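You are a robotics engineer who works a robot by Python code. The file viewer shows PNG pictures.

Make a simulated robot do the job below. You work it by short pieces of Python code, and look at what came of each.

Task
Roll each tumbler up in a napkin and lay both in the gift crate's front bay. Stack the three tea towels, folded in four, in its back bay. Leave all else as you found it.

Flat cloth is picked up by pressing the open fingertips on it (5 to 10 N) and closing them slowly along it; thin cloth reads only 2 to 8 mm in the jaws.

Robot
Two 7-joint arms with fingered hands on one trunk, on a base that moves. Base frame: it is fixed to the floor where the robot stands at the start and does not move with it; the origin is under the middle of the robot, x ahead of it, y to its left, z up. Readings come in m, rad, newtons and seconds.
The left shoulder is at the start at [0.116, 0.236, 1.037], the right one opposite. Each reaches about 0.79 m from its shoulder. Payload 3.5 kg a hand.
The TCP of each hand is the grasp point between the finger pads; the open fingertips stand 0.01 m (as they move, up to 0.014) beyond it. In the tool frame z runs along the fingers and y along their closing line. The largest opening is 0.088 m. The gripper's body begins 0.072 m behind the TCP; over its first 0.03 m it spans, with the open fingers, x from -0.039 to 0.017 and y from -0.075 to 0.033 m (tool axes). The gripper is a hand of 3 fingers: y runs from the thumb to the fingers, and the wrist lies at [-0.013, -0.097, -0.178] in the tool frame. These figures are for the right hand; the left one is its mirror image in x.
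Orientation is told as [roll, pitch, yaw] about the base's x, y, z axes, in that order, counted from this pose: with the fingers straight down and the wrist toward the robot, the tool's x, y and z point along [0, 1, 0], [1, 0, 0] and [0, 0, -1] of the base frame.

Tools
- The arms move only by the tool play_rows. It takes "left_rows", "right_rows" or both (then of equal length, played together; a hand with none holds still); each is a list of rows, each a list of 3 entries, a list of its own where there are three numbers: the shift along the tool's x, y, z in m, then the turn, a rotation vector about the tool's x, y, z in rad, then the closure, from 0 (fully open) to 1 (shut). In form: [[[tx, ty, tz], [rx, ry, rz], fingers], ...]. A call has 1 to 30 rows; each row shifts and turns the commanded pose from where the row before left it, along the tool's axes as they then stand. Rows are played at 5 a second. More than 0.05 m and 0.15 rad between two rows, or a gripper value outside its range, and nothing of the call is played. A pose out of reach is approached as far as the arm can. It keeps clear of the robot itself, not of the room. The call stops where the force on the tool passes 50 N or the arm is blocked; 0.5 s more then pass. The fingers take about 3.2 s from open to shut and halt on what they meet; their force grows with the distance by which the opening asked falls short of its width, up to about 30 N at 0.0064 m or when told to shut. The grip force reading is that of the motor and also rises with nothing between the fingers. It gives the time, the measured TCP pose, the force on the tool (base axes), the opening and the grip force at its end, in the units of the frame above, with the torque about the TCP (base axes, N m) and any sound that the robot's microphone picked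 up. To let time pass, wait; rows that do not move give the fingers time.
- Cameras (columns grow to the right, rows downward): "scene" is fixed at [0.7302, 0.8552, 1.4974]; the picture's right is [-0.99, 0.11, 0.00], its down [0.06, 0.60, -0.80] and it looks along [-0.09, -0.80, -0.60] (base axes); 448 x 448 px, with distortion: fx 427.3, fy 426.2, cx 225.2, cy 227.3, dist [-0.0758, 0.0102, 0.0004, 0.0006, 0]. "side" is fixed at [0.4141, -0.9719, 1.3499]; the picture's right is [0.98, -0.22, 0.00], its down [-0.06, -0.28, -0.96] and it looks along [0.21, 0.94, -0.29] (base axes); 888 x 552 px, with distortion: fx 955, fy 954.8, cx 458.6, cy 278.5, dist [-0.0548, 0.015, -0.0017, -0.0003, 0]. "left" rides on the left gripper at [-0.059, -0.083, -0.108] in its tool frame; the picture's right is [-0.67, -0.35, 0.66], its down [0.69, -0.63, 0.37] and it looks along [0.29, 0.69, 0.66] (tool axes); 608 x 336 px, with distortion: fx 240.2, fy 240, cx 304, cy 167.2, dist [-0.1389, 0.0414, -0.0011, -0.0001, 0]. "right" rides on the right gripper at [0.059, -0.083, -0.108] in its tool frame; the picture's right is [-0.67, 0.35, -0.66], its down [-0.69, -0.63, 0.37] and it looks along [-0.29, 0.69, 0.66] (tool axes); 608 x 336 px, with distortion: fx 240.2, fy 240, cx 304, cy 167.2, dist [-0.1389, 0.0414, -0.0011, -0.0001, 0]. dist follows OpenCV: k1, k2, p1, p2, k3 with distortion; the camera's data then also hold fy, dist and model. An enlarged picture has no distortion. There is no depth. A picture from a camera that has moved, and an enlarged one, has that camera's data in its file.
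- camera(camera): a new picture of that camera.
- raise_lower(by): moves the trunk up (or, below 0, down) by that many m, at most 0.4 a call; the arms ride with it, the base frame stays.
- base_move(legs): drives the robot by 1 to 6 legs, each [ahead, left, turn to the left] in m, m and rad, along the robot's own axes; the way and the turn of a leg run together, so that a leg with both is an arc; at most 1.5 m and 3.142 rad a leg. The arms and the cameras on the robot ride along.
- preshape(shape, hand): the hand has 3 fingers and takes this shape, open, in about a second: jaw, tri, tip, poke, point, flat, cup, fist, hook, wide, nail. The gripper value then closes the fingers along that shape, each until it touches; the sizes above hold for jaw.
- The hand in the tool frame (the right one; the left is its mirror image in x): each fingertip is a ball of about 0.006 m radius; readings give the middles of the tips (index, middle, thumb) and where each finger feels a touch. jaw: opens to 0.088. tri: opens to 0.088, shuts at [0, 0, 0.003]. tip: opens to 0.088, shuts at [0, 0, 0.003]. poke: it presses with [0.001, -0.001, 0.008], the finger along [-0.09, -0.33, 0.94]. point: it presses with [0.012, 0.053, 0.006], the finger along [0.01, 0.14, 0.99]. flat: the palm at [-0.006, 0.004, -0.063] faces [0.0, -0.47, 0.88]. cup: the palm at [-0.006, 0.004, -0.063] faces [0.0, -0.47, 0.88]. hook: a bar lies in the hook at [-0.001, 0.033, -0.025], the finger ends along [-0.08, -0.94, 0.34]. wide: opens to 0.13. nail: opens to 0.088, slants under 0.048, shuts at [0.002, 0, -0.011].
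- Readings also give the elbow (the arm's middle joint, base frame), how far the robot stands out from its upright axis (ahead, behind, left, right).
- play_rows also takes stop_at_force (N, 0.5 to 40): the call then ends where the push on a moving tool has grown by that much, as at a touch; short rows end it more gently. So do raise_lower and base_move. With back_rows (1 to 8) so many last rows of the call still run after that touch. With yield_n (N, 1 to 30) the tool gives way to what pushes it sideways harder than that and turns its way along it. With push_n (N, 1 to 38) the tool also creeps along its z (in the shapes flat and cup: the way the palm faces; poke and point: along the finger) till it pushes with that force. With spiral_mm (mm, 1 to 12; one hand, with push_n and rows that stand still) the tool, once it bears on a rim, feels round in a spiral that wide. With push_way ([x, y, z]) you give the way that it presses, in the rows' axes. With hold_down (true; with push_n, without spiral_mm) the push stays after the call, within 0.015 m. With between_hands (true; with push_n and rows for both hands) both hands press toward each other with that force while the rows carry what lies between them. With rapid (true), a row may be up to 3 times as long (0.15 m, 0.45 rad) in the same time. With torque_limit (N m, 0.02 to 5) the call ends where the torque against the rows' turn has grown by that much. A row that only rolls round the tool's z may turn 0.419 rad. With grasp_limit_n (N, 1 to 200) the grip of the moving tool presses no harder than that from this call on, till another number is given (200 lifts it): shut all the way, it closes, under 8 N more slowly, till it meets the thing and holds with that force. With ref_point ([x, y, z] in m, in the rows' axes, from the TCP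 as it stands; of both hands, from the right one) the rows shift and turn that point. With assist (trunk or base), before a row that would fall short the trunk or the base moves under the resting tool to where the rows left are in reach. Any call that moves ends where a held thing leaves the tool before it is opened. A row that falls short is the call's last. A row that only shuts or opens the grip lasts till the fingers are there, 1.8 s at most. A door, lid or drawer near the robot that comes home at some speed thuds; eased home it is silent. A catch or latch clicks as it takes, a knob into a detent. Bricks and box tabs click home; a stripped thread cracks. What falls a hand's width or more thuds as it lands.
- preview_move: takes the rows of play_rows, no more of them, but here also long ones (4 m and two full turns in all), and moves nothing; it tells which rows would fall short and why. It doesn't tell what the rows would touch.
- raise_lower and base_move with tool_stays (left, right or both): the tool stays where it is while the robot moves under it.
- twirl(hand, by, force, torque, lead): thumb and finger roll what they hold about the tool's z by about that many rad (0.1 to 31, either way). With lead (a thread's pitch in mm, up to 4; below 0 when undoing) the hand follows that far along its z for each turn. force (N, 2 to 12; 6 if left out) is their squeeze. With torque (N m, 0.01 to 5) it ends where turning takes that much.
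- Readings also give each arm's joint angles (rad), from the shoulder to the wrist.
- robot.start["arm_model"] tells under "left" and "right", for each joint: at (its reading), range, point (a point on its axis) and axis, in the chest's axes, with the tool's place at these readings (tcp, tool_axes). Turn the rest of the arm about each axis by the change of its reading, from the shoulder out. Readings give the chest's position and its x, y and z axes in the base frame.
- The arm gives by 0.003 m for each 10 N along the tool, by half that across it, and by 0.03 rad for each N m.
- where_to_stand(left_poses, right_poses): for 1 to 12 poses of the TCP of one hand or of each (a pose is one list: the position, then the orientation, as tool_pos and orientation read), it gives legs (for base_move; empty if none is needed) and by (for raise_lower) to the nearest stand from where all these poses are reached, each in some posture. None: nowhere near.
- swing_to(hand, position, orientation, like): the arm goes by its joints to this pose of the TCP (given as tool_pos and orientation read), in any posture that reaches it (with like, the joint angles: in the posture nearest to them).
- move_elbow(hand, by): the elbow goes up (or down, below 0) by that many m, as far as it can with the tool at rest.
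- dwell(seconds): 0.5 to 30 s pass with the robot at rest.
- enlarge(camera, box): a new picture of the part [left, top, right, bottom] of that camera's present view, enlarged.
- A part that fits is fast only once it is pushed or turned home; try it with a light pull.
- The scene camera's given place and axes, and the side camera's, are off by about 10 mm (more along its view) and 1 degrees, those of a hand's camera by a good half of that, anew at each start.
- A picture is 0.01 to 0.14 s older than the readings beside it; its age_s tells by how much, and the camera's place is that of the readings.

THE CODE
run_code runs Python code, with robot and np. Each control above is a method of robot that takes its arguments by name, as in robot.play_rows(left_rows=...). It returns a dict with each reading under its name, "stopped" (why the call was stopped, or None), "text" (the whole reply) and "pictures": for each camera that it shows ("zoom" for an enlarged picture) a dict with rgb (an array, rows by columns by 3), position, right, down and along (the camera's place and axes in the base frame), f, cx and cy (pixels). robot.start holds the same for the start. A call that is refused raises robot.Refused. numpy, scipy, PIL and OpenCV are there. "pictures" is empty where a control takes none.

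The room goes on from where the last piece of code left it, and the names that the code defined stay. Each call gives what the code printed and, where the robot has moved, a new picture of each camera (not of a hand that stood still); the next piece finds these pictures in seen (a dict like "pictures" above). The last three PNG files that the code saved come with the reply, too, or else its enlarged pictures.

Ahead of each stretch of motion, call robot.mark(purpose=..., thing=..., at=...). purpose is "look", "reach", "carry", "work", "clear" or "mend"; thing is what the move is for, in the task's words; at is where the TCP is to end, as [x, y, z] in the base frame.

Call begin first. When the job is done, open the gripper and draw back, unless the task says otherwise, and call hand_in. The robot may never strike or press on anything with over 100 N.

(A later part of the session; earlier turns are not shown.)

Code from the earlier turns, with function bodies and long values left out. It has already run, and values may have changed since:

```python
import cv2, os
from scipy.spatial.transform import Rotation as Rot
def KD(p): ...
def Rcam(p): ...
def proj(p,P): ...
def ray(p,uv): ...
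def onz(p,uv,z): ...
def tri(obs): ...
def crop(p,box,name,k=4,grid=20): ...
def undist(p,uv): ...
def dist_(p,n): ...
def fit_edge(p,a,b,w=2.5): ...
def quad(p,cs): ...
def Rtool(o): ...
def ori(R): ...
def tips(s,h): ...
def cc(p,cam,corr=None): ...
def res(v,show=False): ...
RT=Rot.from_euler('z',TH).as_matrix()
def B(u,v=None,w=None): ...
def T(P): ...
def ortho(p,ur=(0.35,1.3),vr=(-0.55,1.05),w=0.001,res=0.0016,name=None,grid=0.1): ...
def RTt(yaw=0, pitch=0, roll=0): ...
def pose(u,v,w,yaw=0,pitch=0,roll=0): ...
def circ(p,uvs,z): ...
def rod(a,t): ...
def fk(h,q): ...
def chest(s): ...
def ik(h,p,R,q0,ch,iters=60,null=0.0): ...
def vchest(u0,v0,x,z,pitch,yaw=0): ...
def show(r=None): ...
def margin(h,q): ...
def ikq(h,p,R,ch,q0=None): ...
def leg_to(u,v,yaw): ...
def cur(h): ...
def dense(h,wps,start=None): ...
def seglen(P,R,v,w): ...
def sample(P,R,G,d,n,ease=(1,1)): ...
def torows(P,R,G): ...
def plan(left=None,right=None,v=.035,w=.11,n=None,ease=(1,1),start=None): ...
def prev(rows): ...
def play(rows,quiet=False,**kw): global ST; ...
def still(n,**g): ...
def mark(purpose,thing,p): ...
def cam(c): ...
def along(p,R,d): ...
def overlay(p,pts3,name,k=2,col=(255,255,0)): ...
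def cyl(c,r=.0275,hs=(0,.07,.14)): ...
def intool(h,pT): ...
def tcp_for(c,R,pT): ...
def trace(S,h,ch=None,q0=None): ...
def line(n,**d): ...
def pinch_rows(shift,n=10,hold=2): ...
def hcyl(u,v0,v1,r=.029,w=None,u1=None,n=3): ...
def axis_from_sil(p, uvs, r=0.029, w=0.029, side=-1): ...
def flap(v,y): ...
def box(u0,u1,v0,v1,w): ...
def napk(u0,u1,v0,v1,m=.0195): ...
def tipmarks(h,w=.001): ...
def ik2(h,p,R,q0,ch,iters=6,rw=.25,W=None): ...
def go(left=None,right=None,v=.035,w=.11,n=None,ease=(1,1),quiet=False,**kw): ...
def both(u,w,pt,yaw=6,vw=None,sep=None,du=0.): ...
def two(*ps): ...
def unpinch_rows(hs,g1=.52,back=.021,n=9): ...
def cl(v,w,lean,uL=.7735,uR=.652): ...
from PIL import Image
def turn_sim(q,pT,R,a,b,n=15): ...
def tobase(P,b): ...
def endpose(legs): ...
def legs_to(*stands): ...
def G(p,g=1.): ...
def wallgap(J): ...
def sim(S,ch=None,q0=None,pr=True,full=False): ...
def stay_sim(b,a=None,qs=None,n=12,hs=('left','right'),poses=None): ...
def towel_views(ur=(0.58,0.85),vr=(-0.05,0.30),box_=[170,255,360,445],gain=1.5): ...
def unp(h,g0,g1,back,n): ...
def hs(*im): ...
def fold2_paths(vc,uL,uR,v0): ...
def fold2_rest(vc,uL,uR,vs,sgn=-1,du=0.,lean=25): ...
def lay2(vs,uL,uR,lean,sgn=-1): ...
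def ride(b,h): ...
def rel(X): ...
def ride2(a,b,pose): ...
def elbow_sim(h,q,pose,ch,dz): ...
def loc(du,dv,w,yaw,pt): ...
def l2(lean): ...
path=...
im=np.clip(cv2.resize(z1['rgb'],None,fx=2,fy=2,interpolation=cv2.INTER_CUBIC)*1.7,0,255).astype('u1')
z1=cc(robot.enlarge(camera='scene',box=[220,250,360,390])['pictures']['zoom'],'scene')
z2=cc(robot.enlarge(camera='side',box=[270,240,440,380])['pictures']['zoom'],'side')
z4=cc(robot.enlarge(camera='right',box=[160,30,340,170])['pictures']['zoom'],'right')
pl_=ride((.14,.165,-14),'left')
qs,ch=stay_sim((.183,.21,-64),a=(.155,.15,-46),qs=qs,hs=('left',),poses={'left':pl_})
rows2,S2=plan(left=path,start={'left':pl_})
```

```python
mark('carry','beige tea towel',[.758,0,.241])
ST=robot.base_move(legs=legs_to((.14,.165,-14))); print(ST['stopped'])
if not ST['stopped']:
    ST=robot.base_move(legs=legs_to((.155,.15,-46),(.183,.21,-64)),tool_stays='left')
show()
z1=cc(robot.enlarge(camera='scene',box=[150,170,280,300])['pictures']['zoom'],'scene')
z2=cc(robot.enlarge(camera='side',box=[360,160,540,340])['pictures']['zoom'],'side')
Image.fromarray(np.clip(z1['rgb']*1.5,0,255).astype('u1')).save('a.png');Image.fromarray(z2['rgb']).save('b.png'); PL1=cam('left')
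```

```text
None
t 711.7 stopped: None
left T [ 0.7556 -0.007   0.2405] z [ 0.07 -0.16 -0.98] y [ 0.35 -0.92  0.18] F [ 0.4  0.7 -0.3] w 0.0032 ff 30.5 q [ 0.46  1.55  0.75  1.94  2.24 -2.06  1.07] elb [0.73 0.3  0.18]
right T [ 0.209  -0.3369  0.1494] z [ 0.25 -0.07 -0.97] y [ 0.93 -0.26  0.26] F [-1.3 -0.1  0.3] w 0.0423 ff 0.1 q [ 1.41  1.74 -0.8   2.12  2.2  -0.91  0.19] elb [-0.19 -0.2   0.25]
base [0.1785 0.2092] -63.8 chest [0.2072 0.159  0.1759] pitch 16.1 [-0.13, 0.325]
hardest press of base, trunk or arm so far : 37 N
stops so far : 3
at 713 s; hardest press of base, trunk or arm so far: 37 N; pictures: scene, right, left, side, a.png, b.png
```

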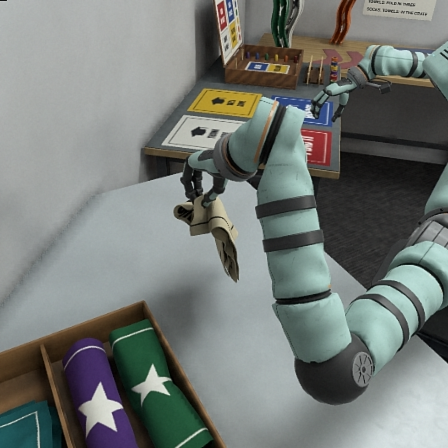

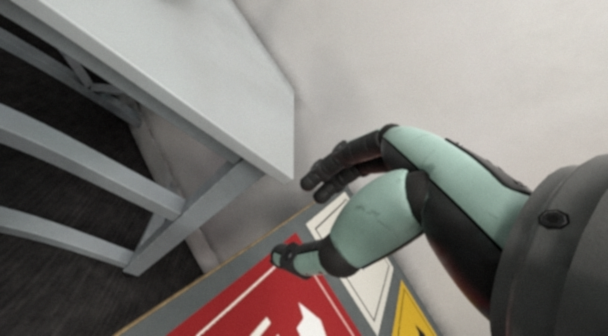

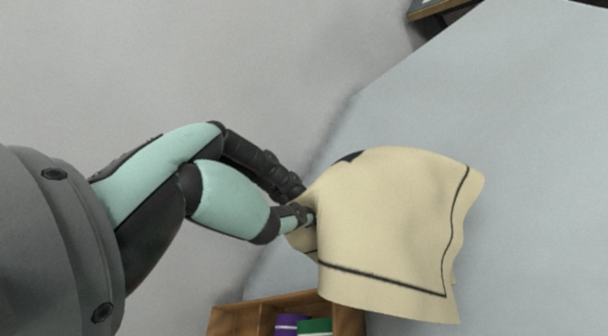

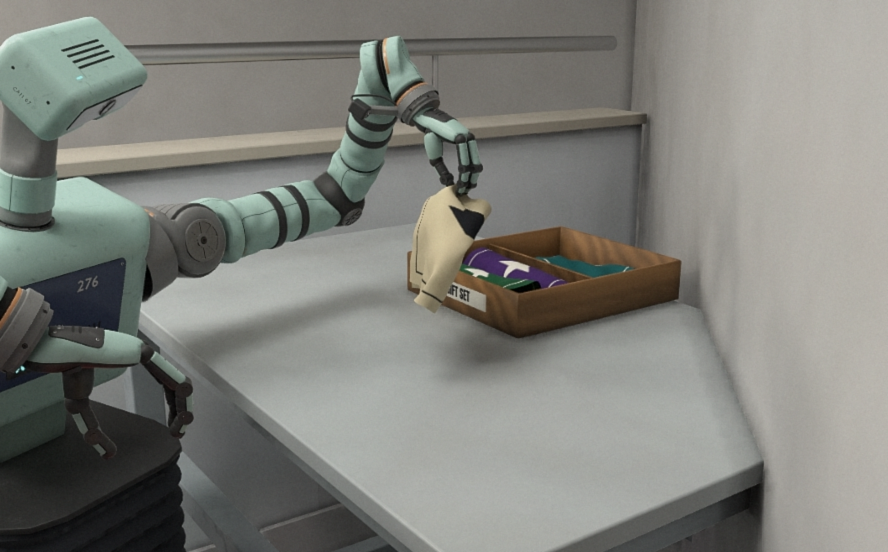

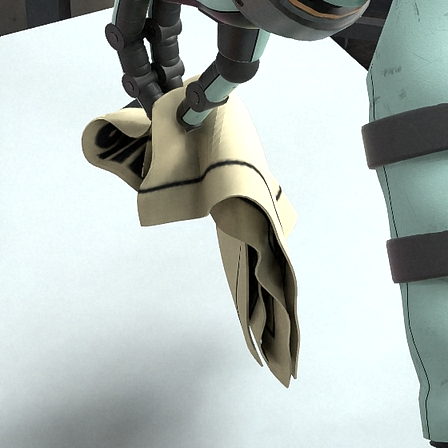

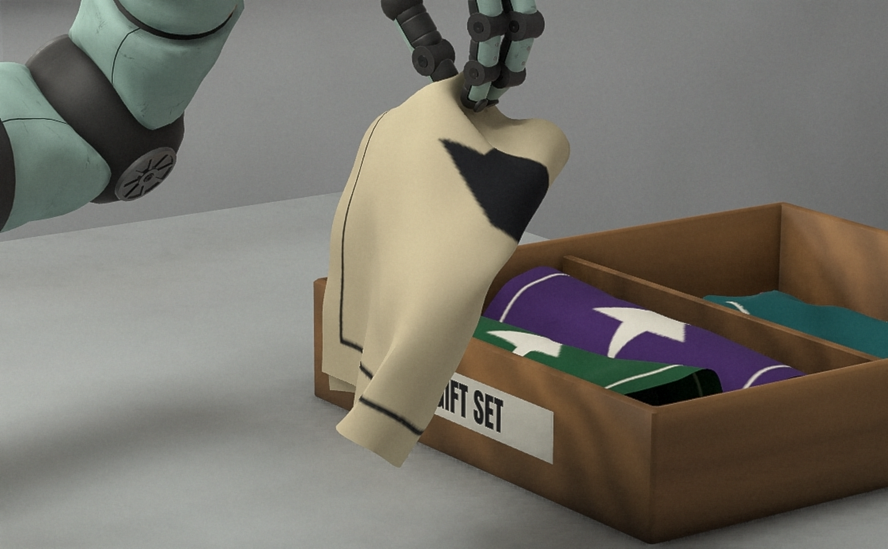

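```python
p,R=cur('left'); Ry=RT@Rot.from_euler('z',-69,degrees=True).as_matrix()
for nm,obs in [('top corner',[(z1,(294,380)),(z2,(324,372)),(PL1,(459,322))]),('line corner',[(z2,(341,343)),(PL1,(445,296))]),('foldend',[(z2,(336,430)),(PL1,(484,177))]),('line fold',[(z2,(362,400)),(PL1,(467,167))]),('2nd',[(z1,(286,388)),(z2,(330,390))])]:
    X,e=tri([(a,np.array(b,float)) for a,b in obs]); print(nm,T(X).round(3),'rel',rel(X),np.round(e,1))
pathA=[([.90,-.02,.24],RTt(-42,12)),([1.04,.0,.23],RTt(-12,18)),([1.103,.022,.198],RTt(-2,15)),([1.12,.045,.168],RTt(0,12))]
rows,S=plan(left=pathA,v=.03); q=sim(S)
print(robot.preview_move(left_rows=rows['left'])['text'][:60])
```

```text
top corner [0.721 0.053 0.1  ] rel [-0.068 -0.011 -0.141] [3.8 2.6 1.1]
line corner [0.719 0.036 0.118] rel [-0.054 -0.018 -0.122] [1.7 1.2]
foldend [ 0.658 -0.053  0.11 ] rel [ 0.008 -0.107 -0.131] [1.  0.5]
line fold [ 0.666 -0.061  0.124] rel [ 0.018 -0.103 -0.117] [0.9 0.5]
2nd [0.722 0.049 0.091] rel [-0.064 -0.011 -0.149] [4.2 4.5]
left ok n 16 err 0.000 margin 0.51 min|j6| 1.47 low elbow [0.73 0.3  0.18] wall 0.470 q [ 1.46  1.39 -0.37  0.55  0.99 -1.47  0.92]
every row is in reach
left fingertips at the last pose, as n
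at 714 s; hardest press of base, trunk or arm so far: 37 N; pictures: scene, side
```

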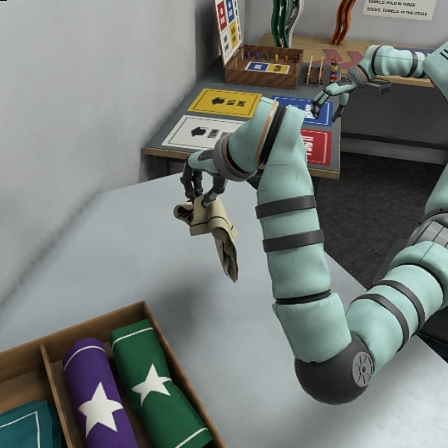

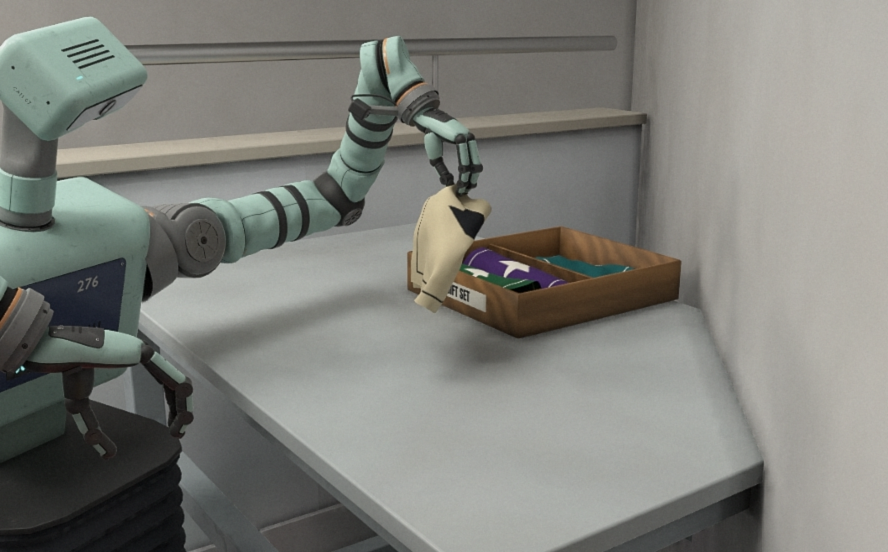

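```python
pathA=[([.90,-.02,.245],RTt(-42,12)),([1.04,.0,.24],RTt(-12,18)),([1.108,.025,.222],RTt(-2,18)),([1.125,.052,.178],RTt(0,13))]
rows,S=plan(left=pathA,v=.03); q=sim(S)
t=robot.preview_move(left_rows=rows['left'])['text']; print(t[:200])
pathB=[([1.128,.10,.168],RTt(0,11)),([1.13,.15,.143],RTt(0,8)),([1.13,.195,.102],RTt(0,4)),([1.13,.222,.062],RTt(0,1.5))]
rowsB,SB=plan(left=pathB,start={'left':(B(pathA[-1][0]),pathA[-1][1])}); sim(SB,q0=q)
```

```text
left ok n 16 err 0.000 margin 0.47 min|j6| 1.43 low elbow [0.73 0.3  0.18] wall 0.470 q [ 1.51  1.4  -0.4   0.51  0.97 -1.43  0.88]
every row is in reach
left fingertips at the last pose, as now bent (base frame): [[1.026, 0.482, 1.045], [1.021, 0.493, 1.045], [1.011, 0.481, 1.044]]
left ok n 8 err 0.000 margin 0.38 min|j6| 1.31 low elbow [0.74 0.26 0.19] wall 0.517 q [ 0.86  1.58 -0.12  0.42  1.44 -1.31  0.56]
at 714 s; hardest press of base, trunk or arm so far: 37 N; pictures: scene, side
```

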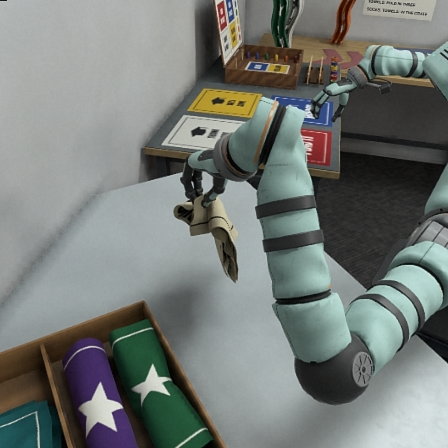

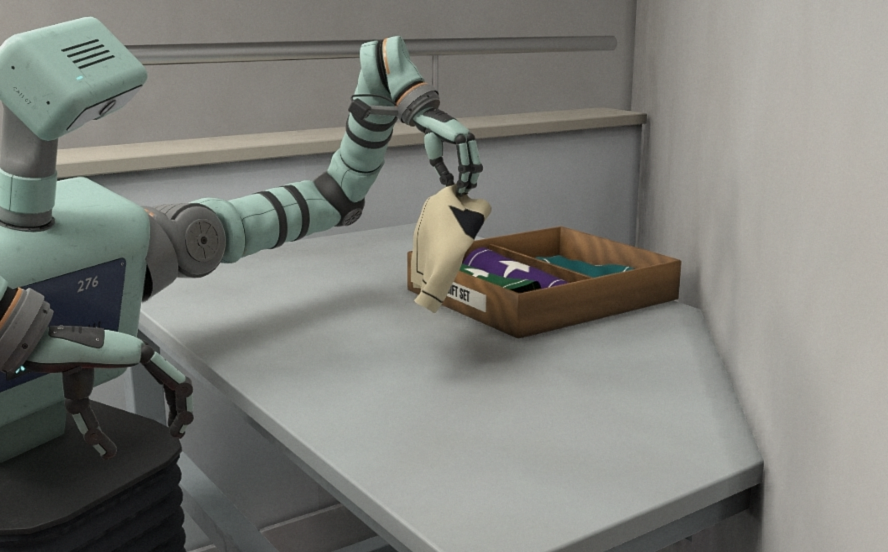

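```python
mark('carry','beige tea towel',[1.13,.222,.06])
play(rows)
z2=cc(robot.enlarge(camera='side',box=[520,170,720,330])['pictures']['zoom'],'side');Image.fromarray(z2['rgb']).save('b.png')
z1=cc(robot.enlarge(camera='scene',box=[0,280,140,448])['pictures']['zoom'],'scene');Image.fromarray(np.clip(z1['rgb']*1.5,0,255).astype('u1')).save('a.png')
```

```text
t 717.5 stopped: None
left T [1.1267 0.0522 0.1779] z [ 0.23  0.   -0.97] y [0.97 0.   0.23] F [ 0.3 -0.1  2.9] w 0.0006 ff 30.1 q [ 1.53  1.39 -0.37  0.47  0.93 -1.42  0.84] elb [0.74 0.16 0.23]
right T [ 0.2095 -0.3369  0.1494] z [ 0.25 -0.07 -0.97] y [ 0.93 -0.26  0.26] F [-0.9 -0.7  0.8] w 0.0423 ff 0.0 q [ 1.41  1.74 -0.8   2.12  2.2  -0.91  0.19] elb [-0.19 -0.2   0.25]
base [0.1785 0.2091] -63.8 chest [0.2078 0.1585 0.1765] pitch 16.1 [-0.13, 0.325]
left joints allow a turn about the tool's z of : [0.349, -0.175]
hardest press of base, trunk or arm so far : 37 N
stops so far : 3
at 718 s; hardest press of base, trunk or arm so far: 37 N; pictures: scene, left, side, b.png, a.png
```

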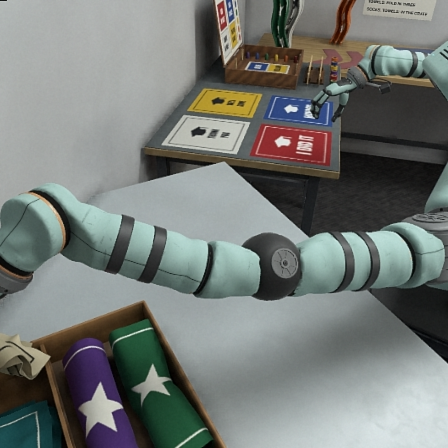

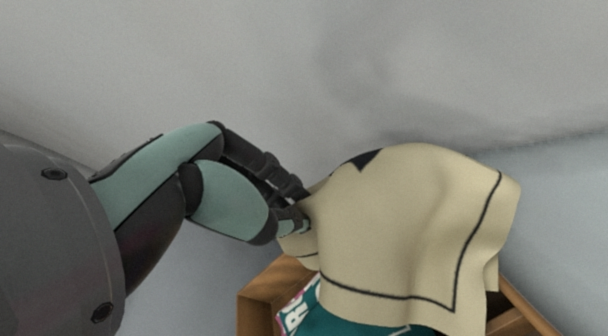

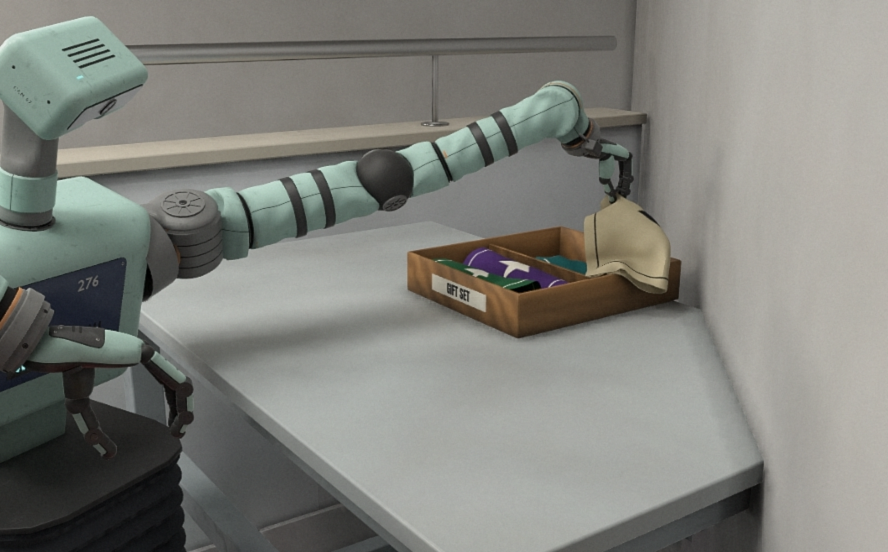

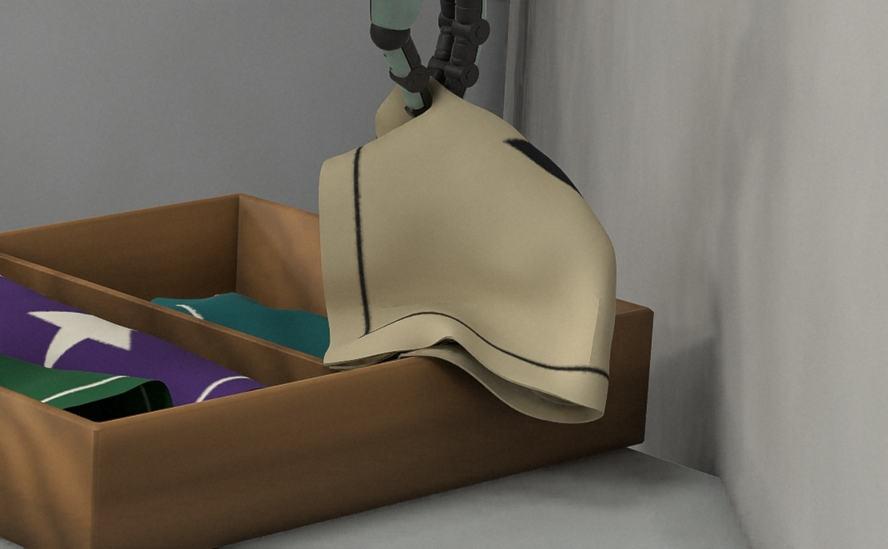

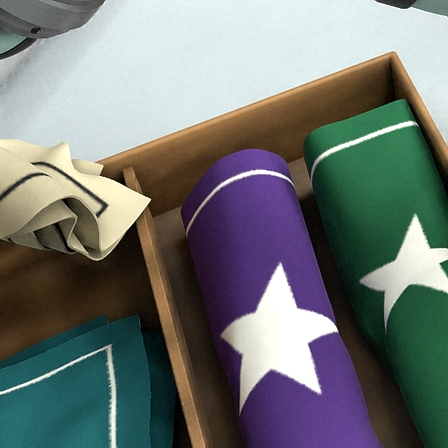

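```python
rows,S=plan(left=[([1.134,.085,.168],RTt(0,13)),([1.137,.125,.148],RTt(0,11))],v=.02); sim(S)
t=robot.preview_move(left_rows=rows['left'])['text']; print(t[:100])
if t.startswith('every'): play(rows)
z2=cc(robot.enlarge(camera='side',box=[500,170,700,330])['pictures']['zoom'],'side');Image.fromarray(z2['rgb']).save('b.png')
z1=cc(robot.enlarge(camera='scene',box=[0,320,110,448])['pictures']['zoom'],'scene');Image.fromarray(np.clip(z1['rgb']*1.5,0,255).astype('u1')).save('a.png')
z4=cc(robot.enlarge(camera='left',box=[220,90,580,336])['pictures']['zoom'],'left');Image.fromarray(z4['rgb']).save('c.png')
```

```text
left ok n 6 err 0.000 margin 0.45 min|j6| 1.39 low elbow [0.74 0.22 0.21] wall 0.550 q [ 1.22  1.52 -0.24  0.56  1.13 -1.39  0.79]
every row is in reach
left fingertips at the last pose, as now bent (base frame): [[1.004, 0.552, 1.
t 719.7 stopped: None
left T [1.1338 0.1239 0.1475] z [ 0.19 -0.   -0.98] y [ 0.98 -0.    0.19] F [1.  1.4 1.1] w 0.0006 ff 29.8 q [ 1.16  1.54 -0.2   0.61  1.15 -1.4   0.81] elb [0.74 0.22 0.21]
right T [ 0.2097 -0.3367  0.1495] z [ 0.25 -0.07 -0.97] y [ 0.93 -0.26  0.26] F [-0.9 -1.5  1. ] w 0.0423 ff 0.0 q [ 1.41  1.74 -0.8   2.12  2.2  -0.91  0.19] elb [-0.19 -0.2   0.25]
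base [0.1785 0.2091] -63.8 chest [0.2079 0.159  0.1765] pitch 16.0 [-0.13, 0.325]
left joints allow a turn about the tool's z of : [0.349, -0.349]
hardest press of base, trunk or arm so far : 37 N
stops so far : 3
at 720 s; hardest press of base, trunk or arm so far: 37 N; pictures: scene, left, side, b.png, a.png, c.png
```

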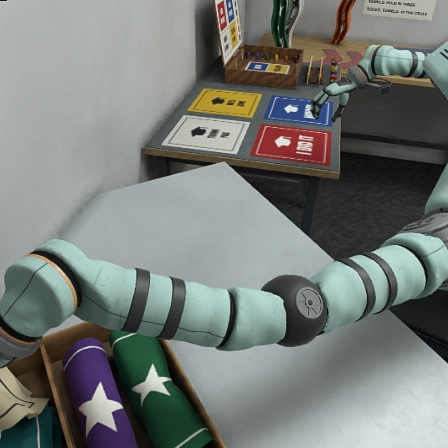

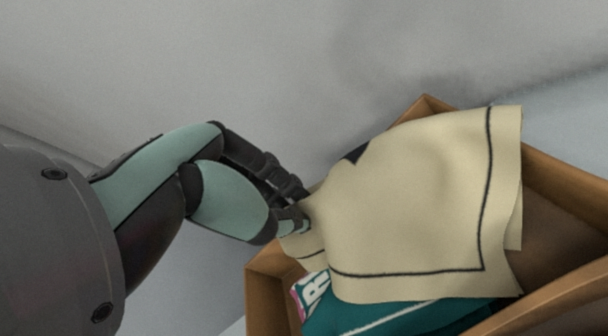

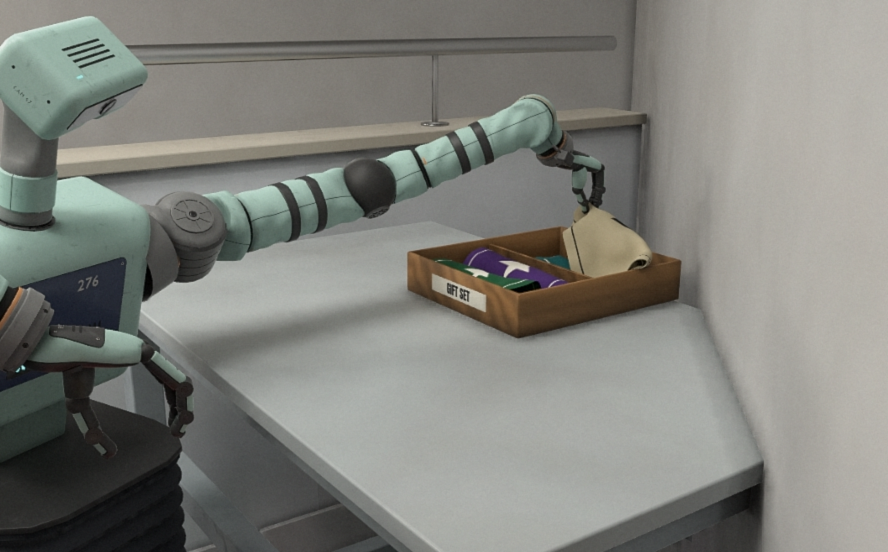

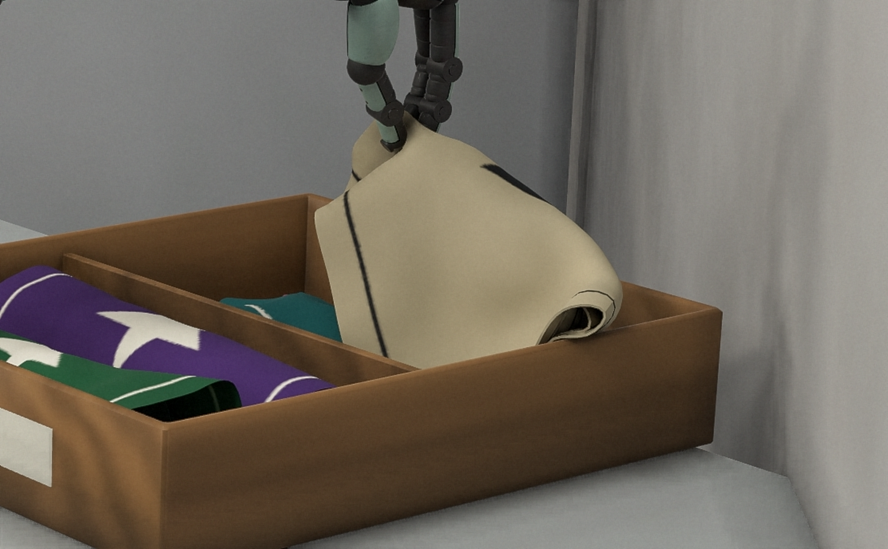

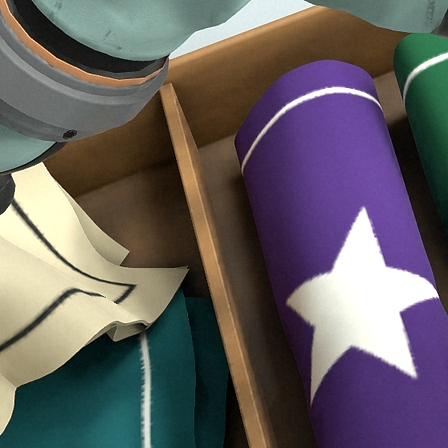

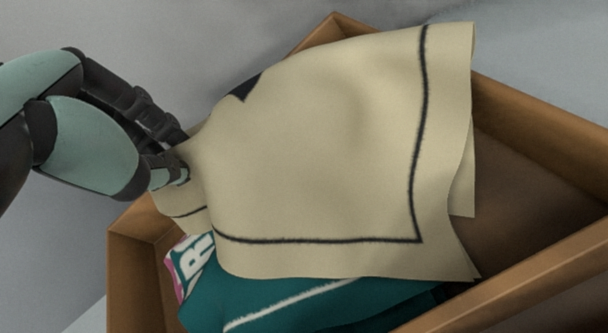

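```python
rows,S=plan(left=[([1.135,.165,.127],RTt(0,8)),([1.133,.198,.098],RTt(0,5)),([1.131,.219,.066],RTt(0,2))],v=.02); sim(S)
t=robot.preview_move(left_rows=rows['left'])['text']; print(t[:100])
if t.startswith('every'): play(rows)
z2=cc(robot.enlarge(camera='side',box=[500,190,700,330])['pictures']['zoom'],'side');Image.fromarray(z2['rgb']).save('b.png')
zl=cam('left')
a=ortho(zl,(1.0,1.26),(-.04,.32),0.04,res=.0004,grid=.025); Image.fromarray(np.clip(a*1.3,0,255).astype('u1')).save('a.png')
```

```text
left ok n 9 err 0.000 margin 0.41 min|j6| 1.33 low elbow [0.74 0.26 0.19] wall 0.514 q [ 0.84  1.57 -0.05  0.44  1.39 -1.33  0.58]
every row is in reach
left fingertips at the last pose, as now bent (base frame): [[0.965, 0.638, 0.
t 722.2 stopped: None
left T [1.1307 0.2192 0.0652] z [ 0.03  0.   -1.  ] y [ 1.   -0.    0.03] F [0.2 0.8 2.6] w 0.0006 ff 29.9 q [ 0.91  1.56 -0.05  0.38  1.35 -1.32  0.53] elb [0.74 0.25 0.19]
right T [ 0.2098 -0.3371  0.1492] z [ 0.25 -0.07 -0.97] y [ 0.93 -0.26  0.26] F [-0.5 -1.4  1. ] w 0.0423 ff 0.1 q [ 1.41  1.74 -0.8   2.12  2.2  -0.91  0.19] elb [-0.19 -0.2   0.25]
base [0.1785 0.2091] -63.8 chest [0.2079 0.1588 0.1765] pitch 16.0 [-0.13, 0.325]
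left joints allow a turn about the tool's z of : [0.0, -0.349]
hardest press of base, trunk or arm so far : 37 N
stops so far : 3
at 722 s; hardest press of base, trunk or arm so far: 37 N; pictures: scene, left, side, b.png, a.png
```

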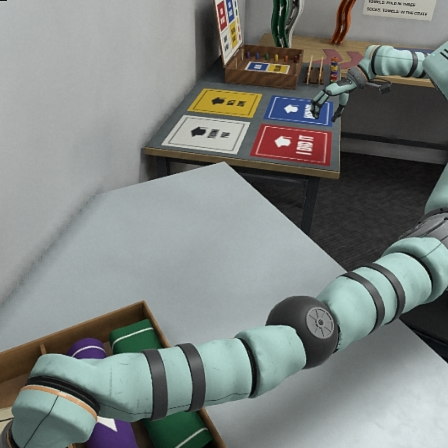

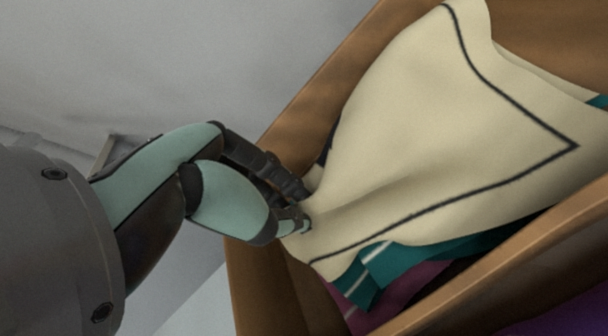

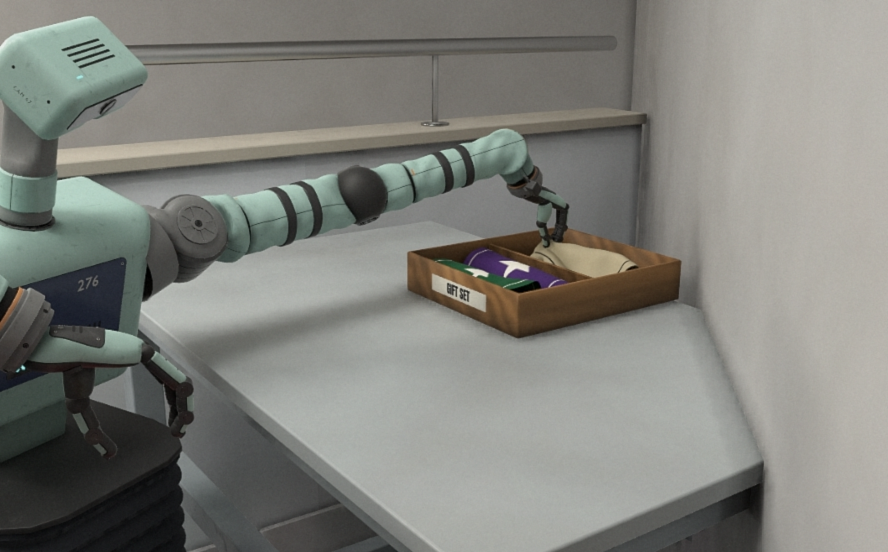

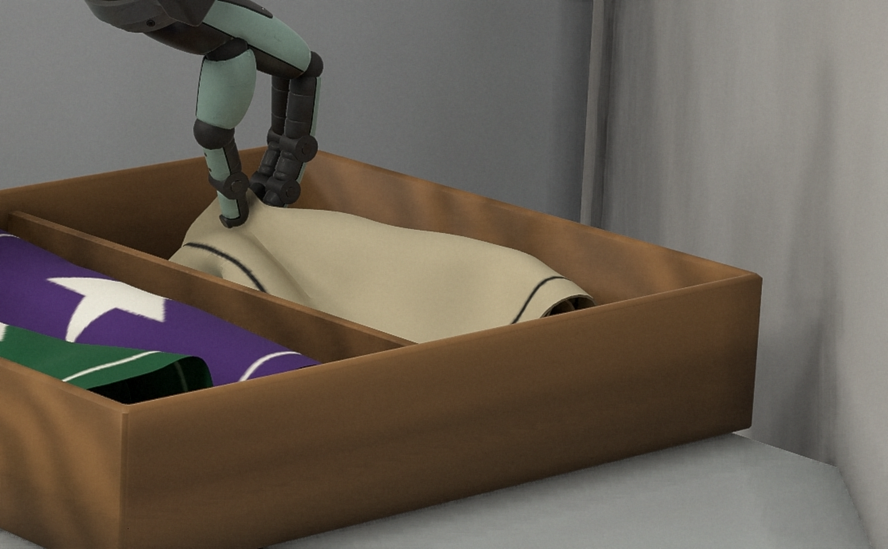

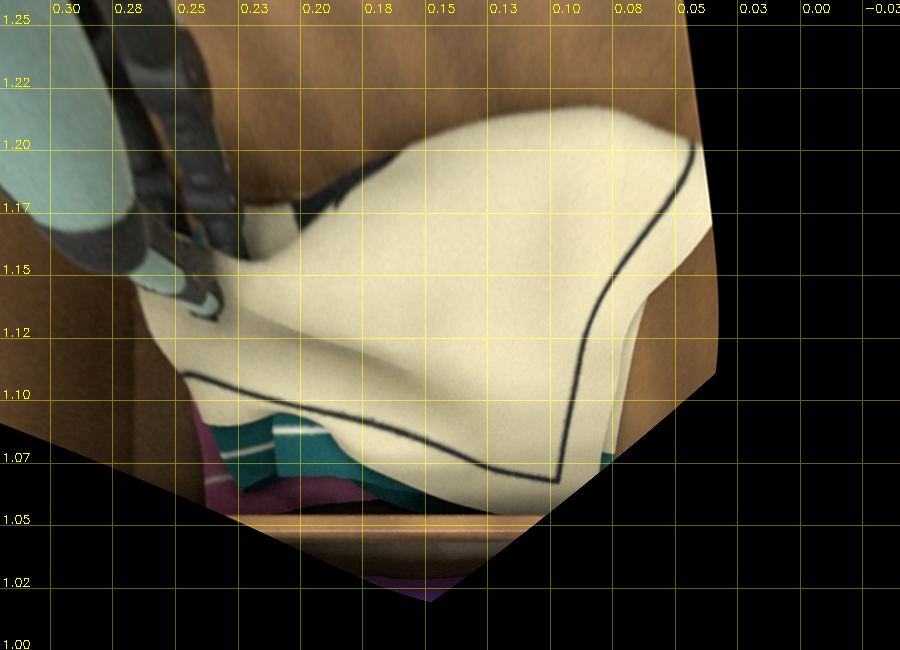

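```python
play(line(4,left=[-.001,0,-.027]),quiet=True)
r=still(3,left=1.); r['left']+=unpinch_rows(['left'],g1=.38,back=0,n=10)['left']
play(r,push_n=5)
z2=cc(robot.enlarge(camera='side',box=[500,190,700,330])['pictures']['zoom'],'side');Image.fromarray(z2['rgb']).save('b.png')
```

```text
t 728.5 stopped: None
left T [1.1301 0.2193 0.0325] z [ 0.03  0.   -1.  ] y [ 1.   -0.    0.03] F [-2.7  1.6  3.7] w 0.0557 ff 0.1 q [ 0.73  1.53  0.    0.46  1.39 -1.26  0.57] elb [0.74 0.26 0.17]
right T [ 0.2093 -0.3369  0.1494] z [ 0.25 -0.07 -0.97] y [ 0.93 -0.26  0.26] F [-0.9 -1.6  1.1] w 0.0423 ff 0.0 q [ 1.41  1.74 -0.8   2.12  2.2  -0.91  0.19] elb [-0.19 -0.2   0.25]
base [0.1785 0.2091] -63.8 chest [0.2074 0.1592 0.1765] pitch 16.0 [-0.13, 0.325]
left_mean force : [-0.83, 0.6, 3.49]
right_mean force : [-0.2, -1.74, 0.95]
left joints allow a turn about the tool's z of : [0.175, -0.524]
hardest press of base, trunk or arm so far : 37 N
stops so far : 3
at 728 s; hardest press of base, trunk or arm so far: 37 N; pictures: scene, left, side, b.png
```

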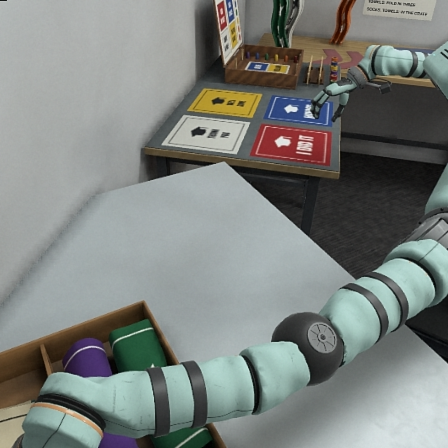

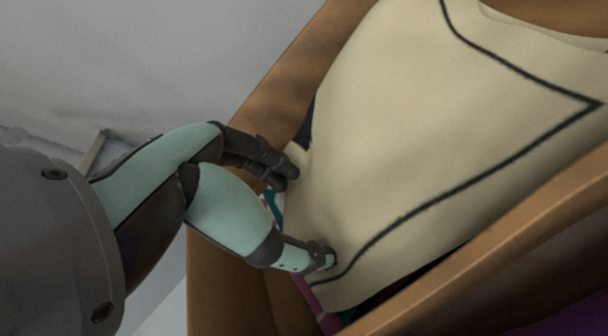

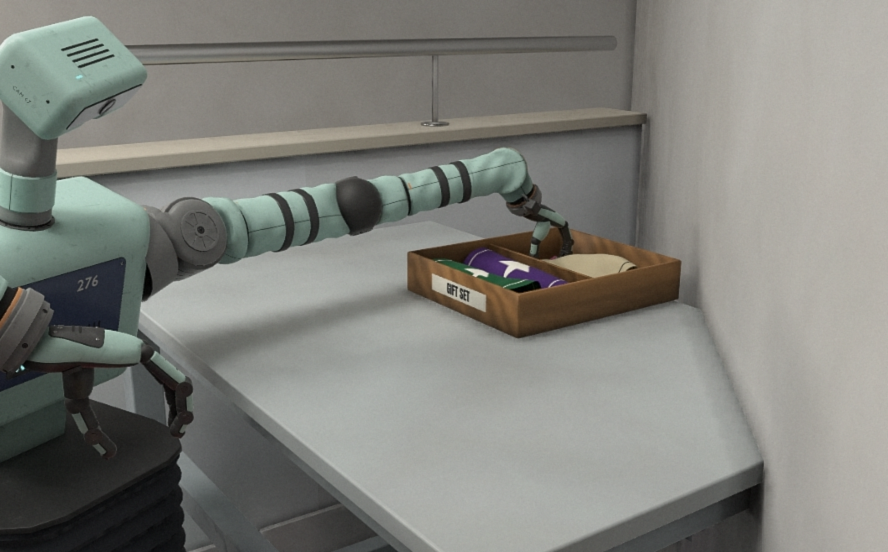

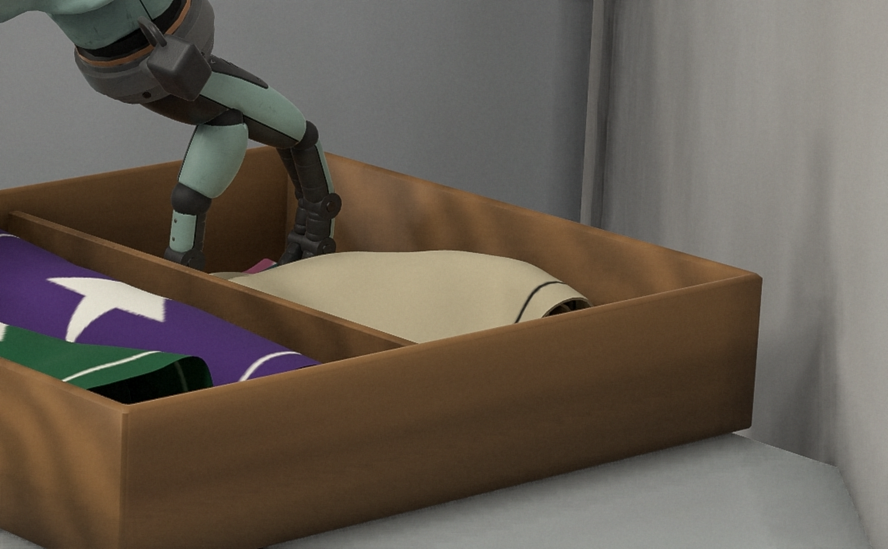

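```python
mark('clear','beige tea towel',[1.11,.222,.15])
go(left=[([1.129,.22,.07],RTt(0,2.5)),([1.11,.222,.15],RTt(0,7))],v=.03)
zl=cc(robot.enlarge(camera='left',box=[250,80,608,336])['pictures']['zoom'],'left'); ZL1=zl
Image.fromarray(np.clip(zl['rgb']*1.3,0,255).astype('u1')).save('c.png')
a=ortho(zl,(1.0,1.26),(-.04,.32),0.045,res=.0004,grid=.025); Image.fromarray(np.clip(a*1.3,0,255).astype('u1')).save('a.png')
z2=cc(robot.enlarge(camera='side',box=[500,200,700,320])['pictures']['zoom'],'side');Image.fromarray(z2['rgb']).save('b.png')
```

```text
left ok n 6 err 0.000 margin 0.46 min|j6| 1.27 low elbow [0.74 0.27 0.17] wall 0.466 q [ 0.33  1.75  0.28  0.74  1.57 -1.41  0.79]
t 730.1 stopped: None
left T [1.11   0.2221 0.1501] z [ 0.12 -0.   -0.99] y [0.99 0.   0.12] F [ 0.4  3.4 -1.5] w 0.0545 ff 0.1 q [ 0.34  1.74  0.3   0.73  1.54 -1.42  0.78] elb [0.73 0.31 0.22]
right T [ 0.2094 -0.3367  0.1495] z [ 0.25 -0.07 -0.97] y [ 0.93 -0.26  0.26] F [-0.5 -1.2  1.2] w 0.0423 ff 0.1 q [ 1.41  1.74 -0.8   2.12  2.2  -0.91  0.19] elb [-0.19 -0.2   0.25]
base [0.1785 0.2091] -63.8 chest [0.2075 0.1595 0.1765] pitch 16.0 [-0.13, 0.324]
left joints allow a turn about the tool's z of : [0.349, -0.873]
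hardest press of base, trunk or arm so far : 37 N
stops so far : 3
at 730 s; hardest press of base, trunk or arm so far: 37 N; pictures: scene, left, side, c.png, a.png, b.png
```

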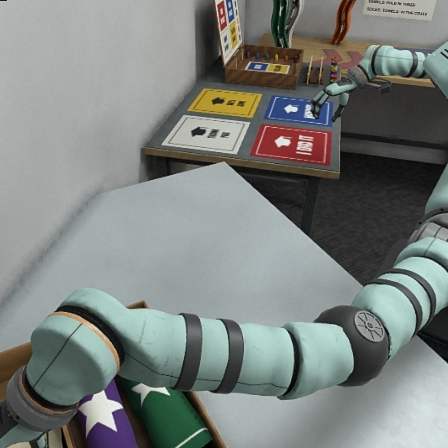

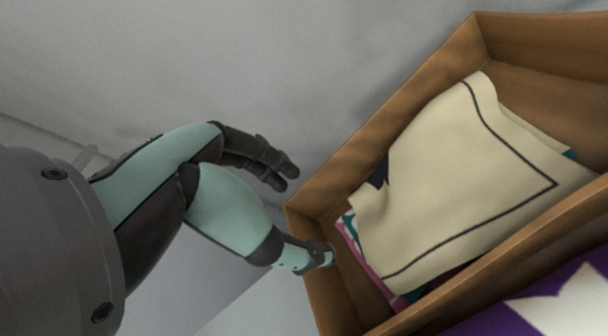

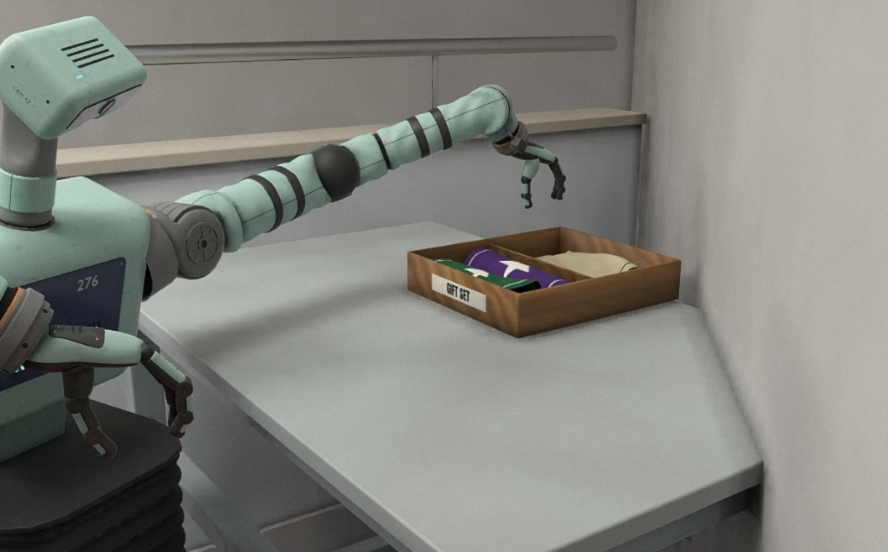

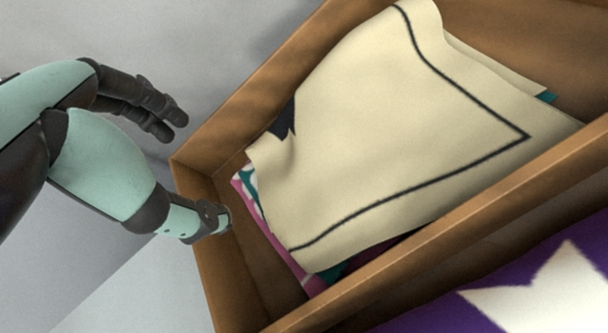

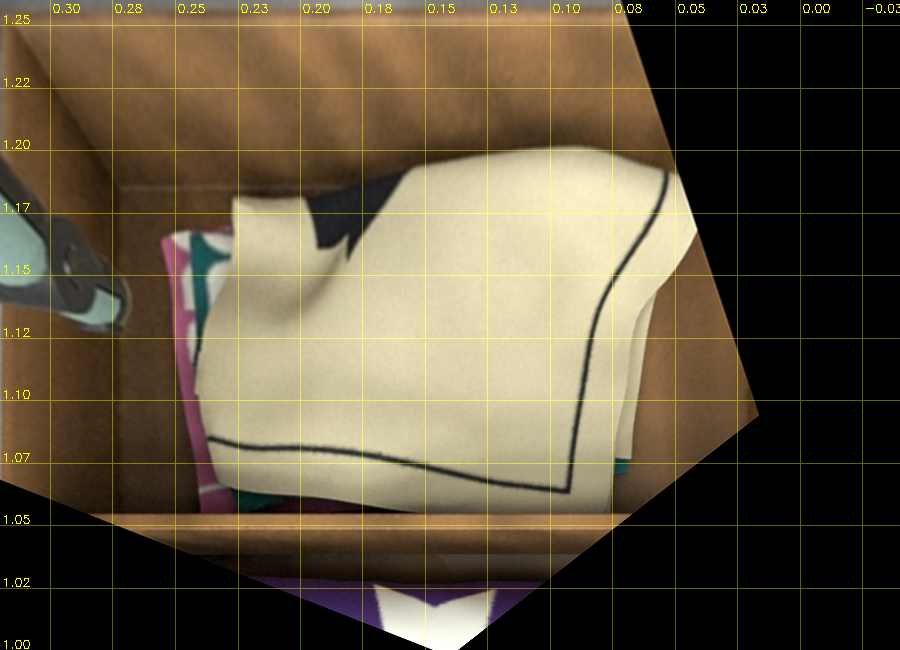

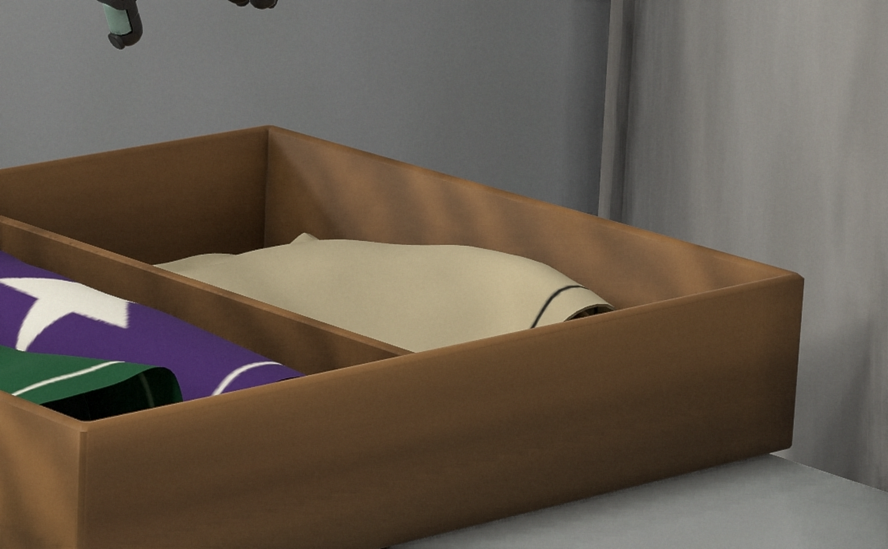

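```python
mark('clear','beige tea towel',[.78,-.02,.23])
rows,S=plan(left=[([1.02,.17,.19],RTt(-12,9),.25),([.88,.06,.22],RTt(-40,10),.1),([.77,-.02,.23],RTt(-60,10),0.)],v=.04); sim(S)
n=len(rows['left']); rows['right']=still(n,right=0.)['right']
t=robot.preview_move(left_rows=rows['left'])['text']; print(t[:100])
if sim.ok and t.startswith('every'): play(rows)
z1=cc(robot.enlarge(camera='scene',box=[0,280,230,448])['pictures']['zoom'],'scene');Image.fromarray(np.clip(z1['rgb']*1.5,0,255).astype('u1')).save('a.png')
z2=cc(robot.enlarge(camera='side',box=[395,205,695,350])['pictures']['zoom'],'side');Image.fromarray(z2['rgb']).save('b.png')
```

```text
left ok n 13 err 0.000 margin 0.58 min|j6| 1.42 low elbow [0.71 0.36 0.18] wall 0.412 q [-0.05  1.71  1.01  1.94  2.08 -1.73  1.07]
every row is in reach
left fingertips at the last pose, as now bent (base frame): [[0.74, 0.257, 1.1
t 733.8 stopped: None
left T [ 0.7694 -0.0189  0.2291] z [ 0.09 -0.15 -0.98] y [ 0.49 -0.85  0.17] F [-0.2  2.3  1.3] w 0.0867 ff 0.1 q [-0.01  1.7   0.98  1.94  2.08 -1.75  1.07] elb [0.72 0.33 0.22]
right T [ 0.2085 -0.3374  0.1495] z [ 0.25 -0.07 -0.97] y [ 0.93 -0.26  0.26] F [-0.5  0.   0.4] w 0.0826 ff 0.1 q [ 1.41  1.74 -0.8   2.12  2.2  -0.91  0.19] elb [-0.19 -0.2   0.25]
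base [0.1785 0.2091] -63.8 chest [0.2072 0.1592 0.1765] pitch 16.0 [-0.13, 0.324]
left joints allow a turn about the tool's z of : [1.047, -1.745]
right joints allow a turn about the tool's z of : [1.745, -1.047]
hardest press of base, trunk or arm so far : 37 N
stops so far : 3
at 734 s; hardest press of base, trunk or arm so far: 37 N; pictures: scene, right, left, side, a.png, b.png
```

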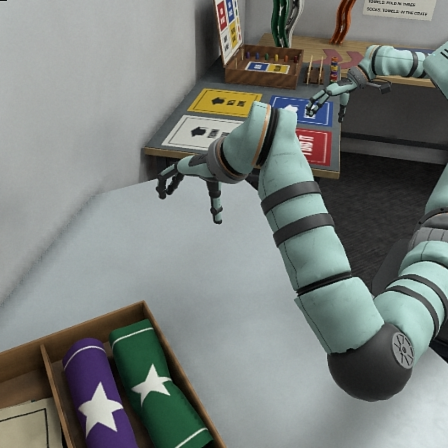

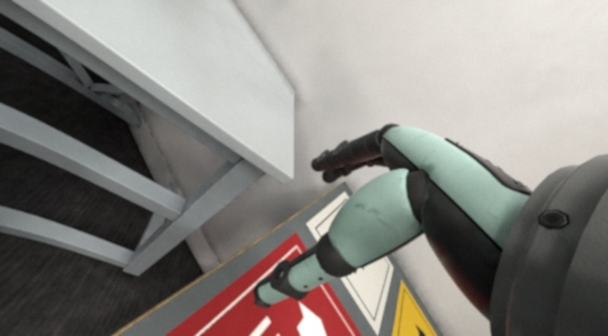

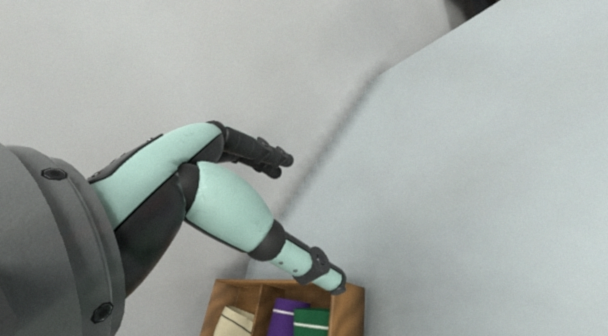

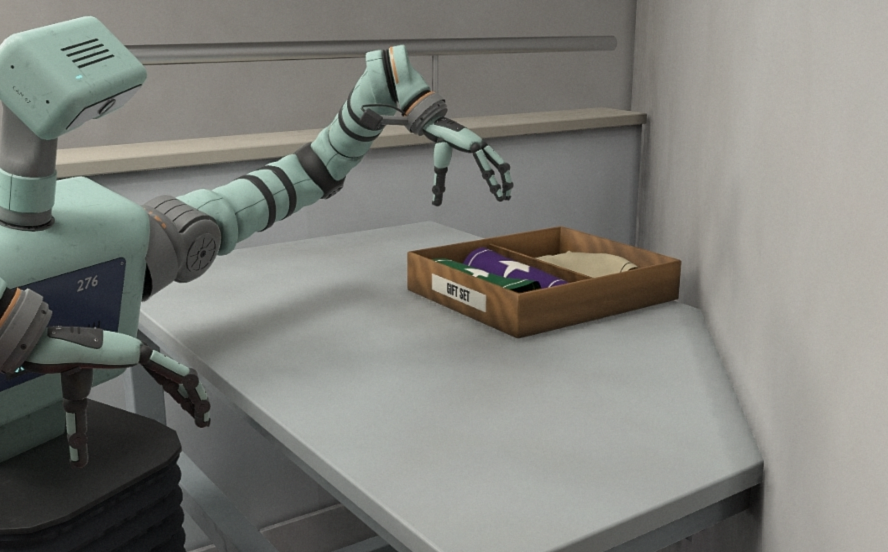

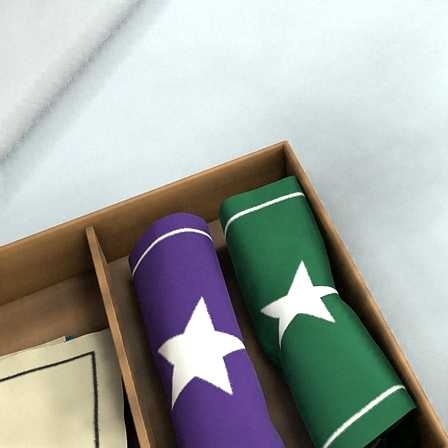

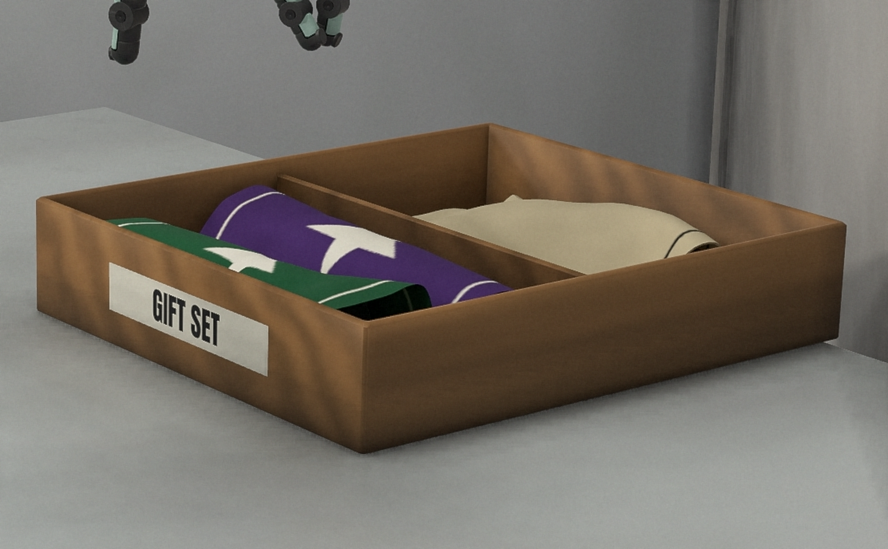

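```python
s0=robot.start['pictures']; a=cam('scene'); b=cam('side')
Image.fromarray(np.hstack([s0['scene']['rgb'],a['rgb']])).save('a.png')
Image.fromarray(np.vstack([s0['side']['rgb'][150:420],b['rgb'][150:420]])).save('b.png')
```

```text
at 734 s; hardest press of base, trunk or arm so far: 37 N; pictures: a.png, b.png
```

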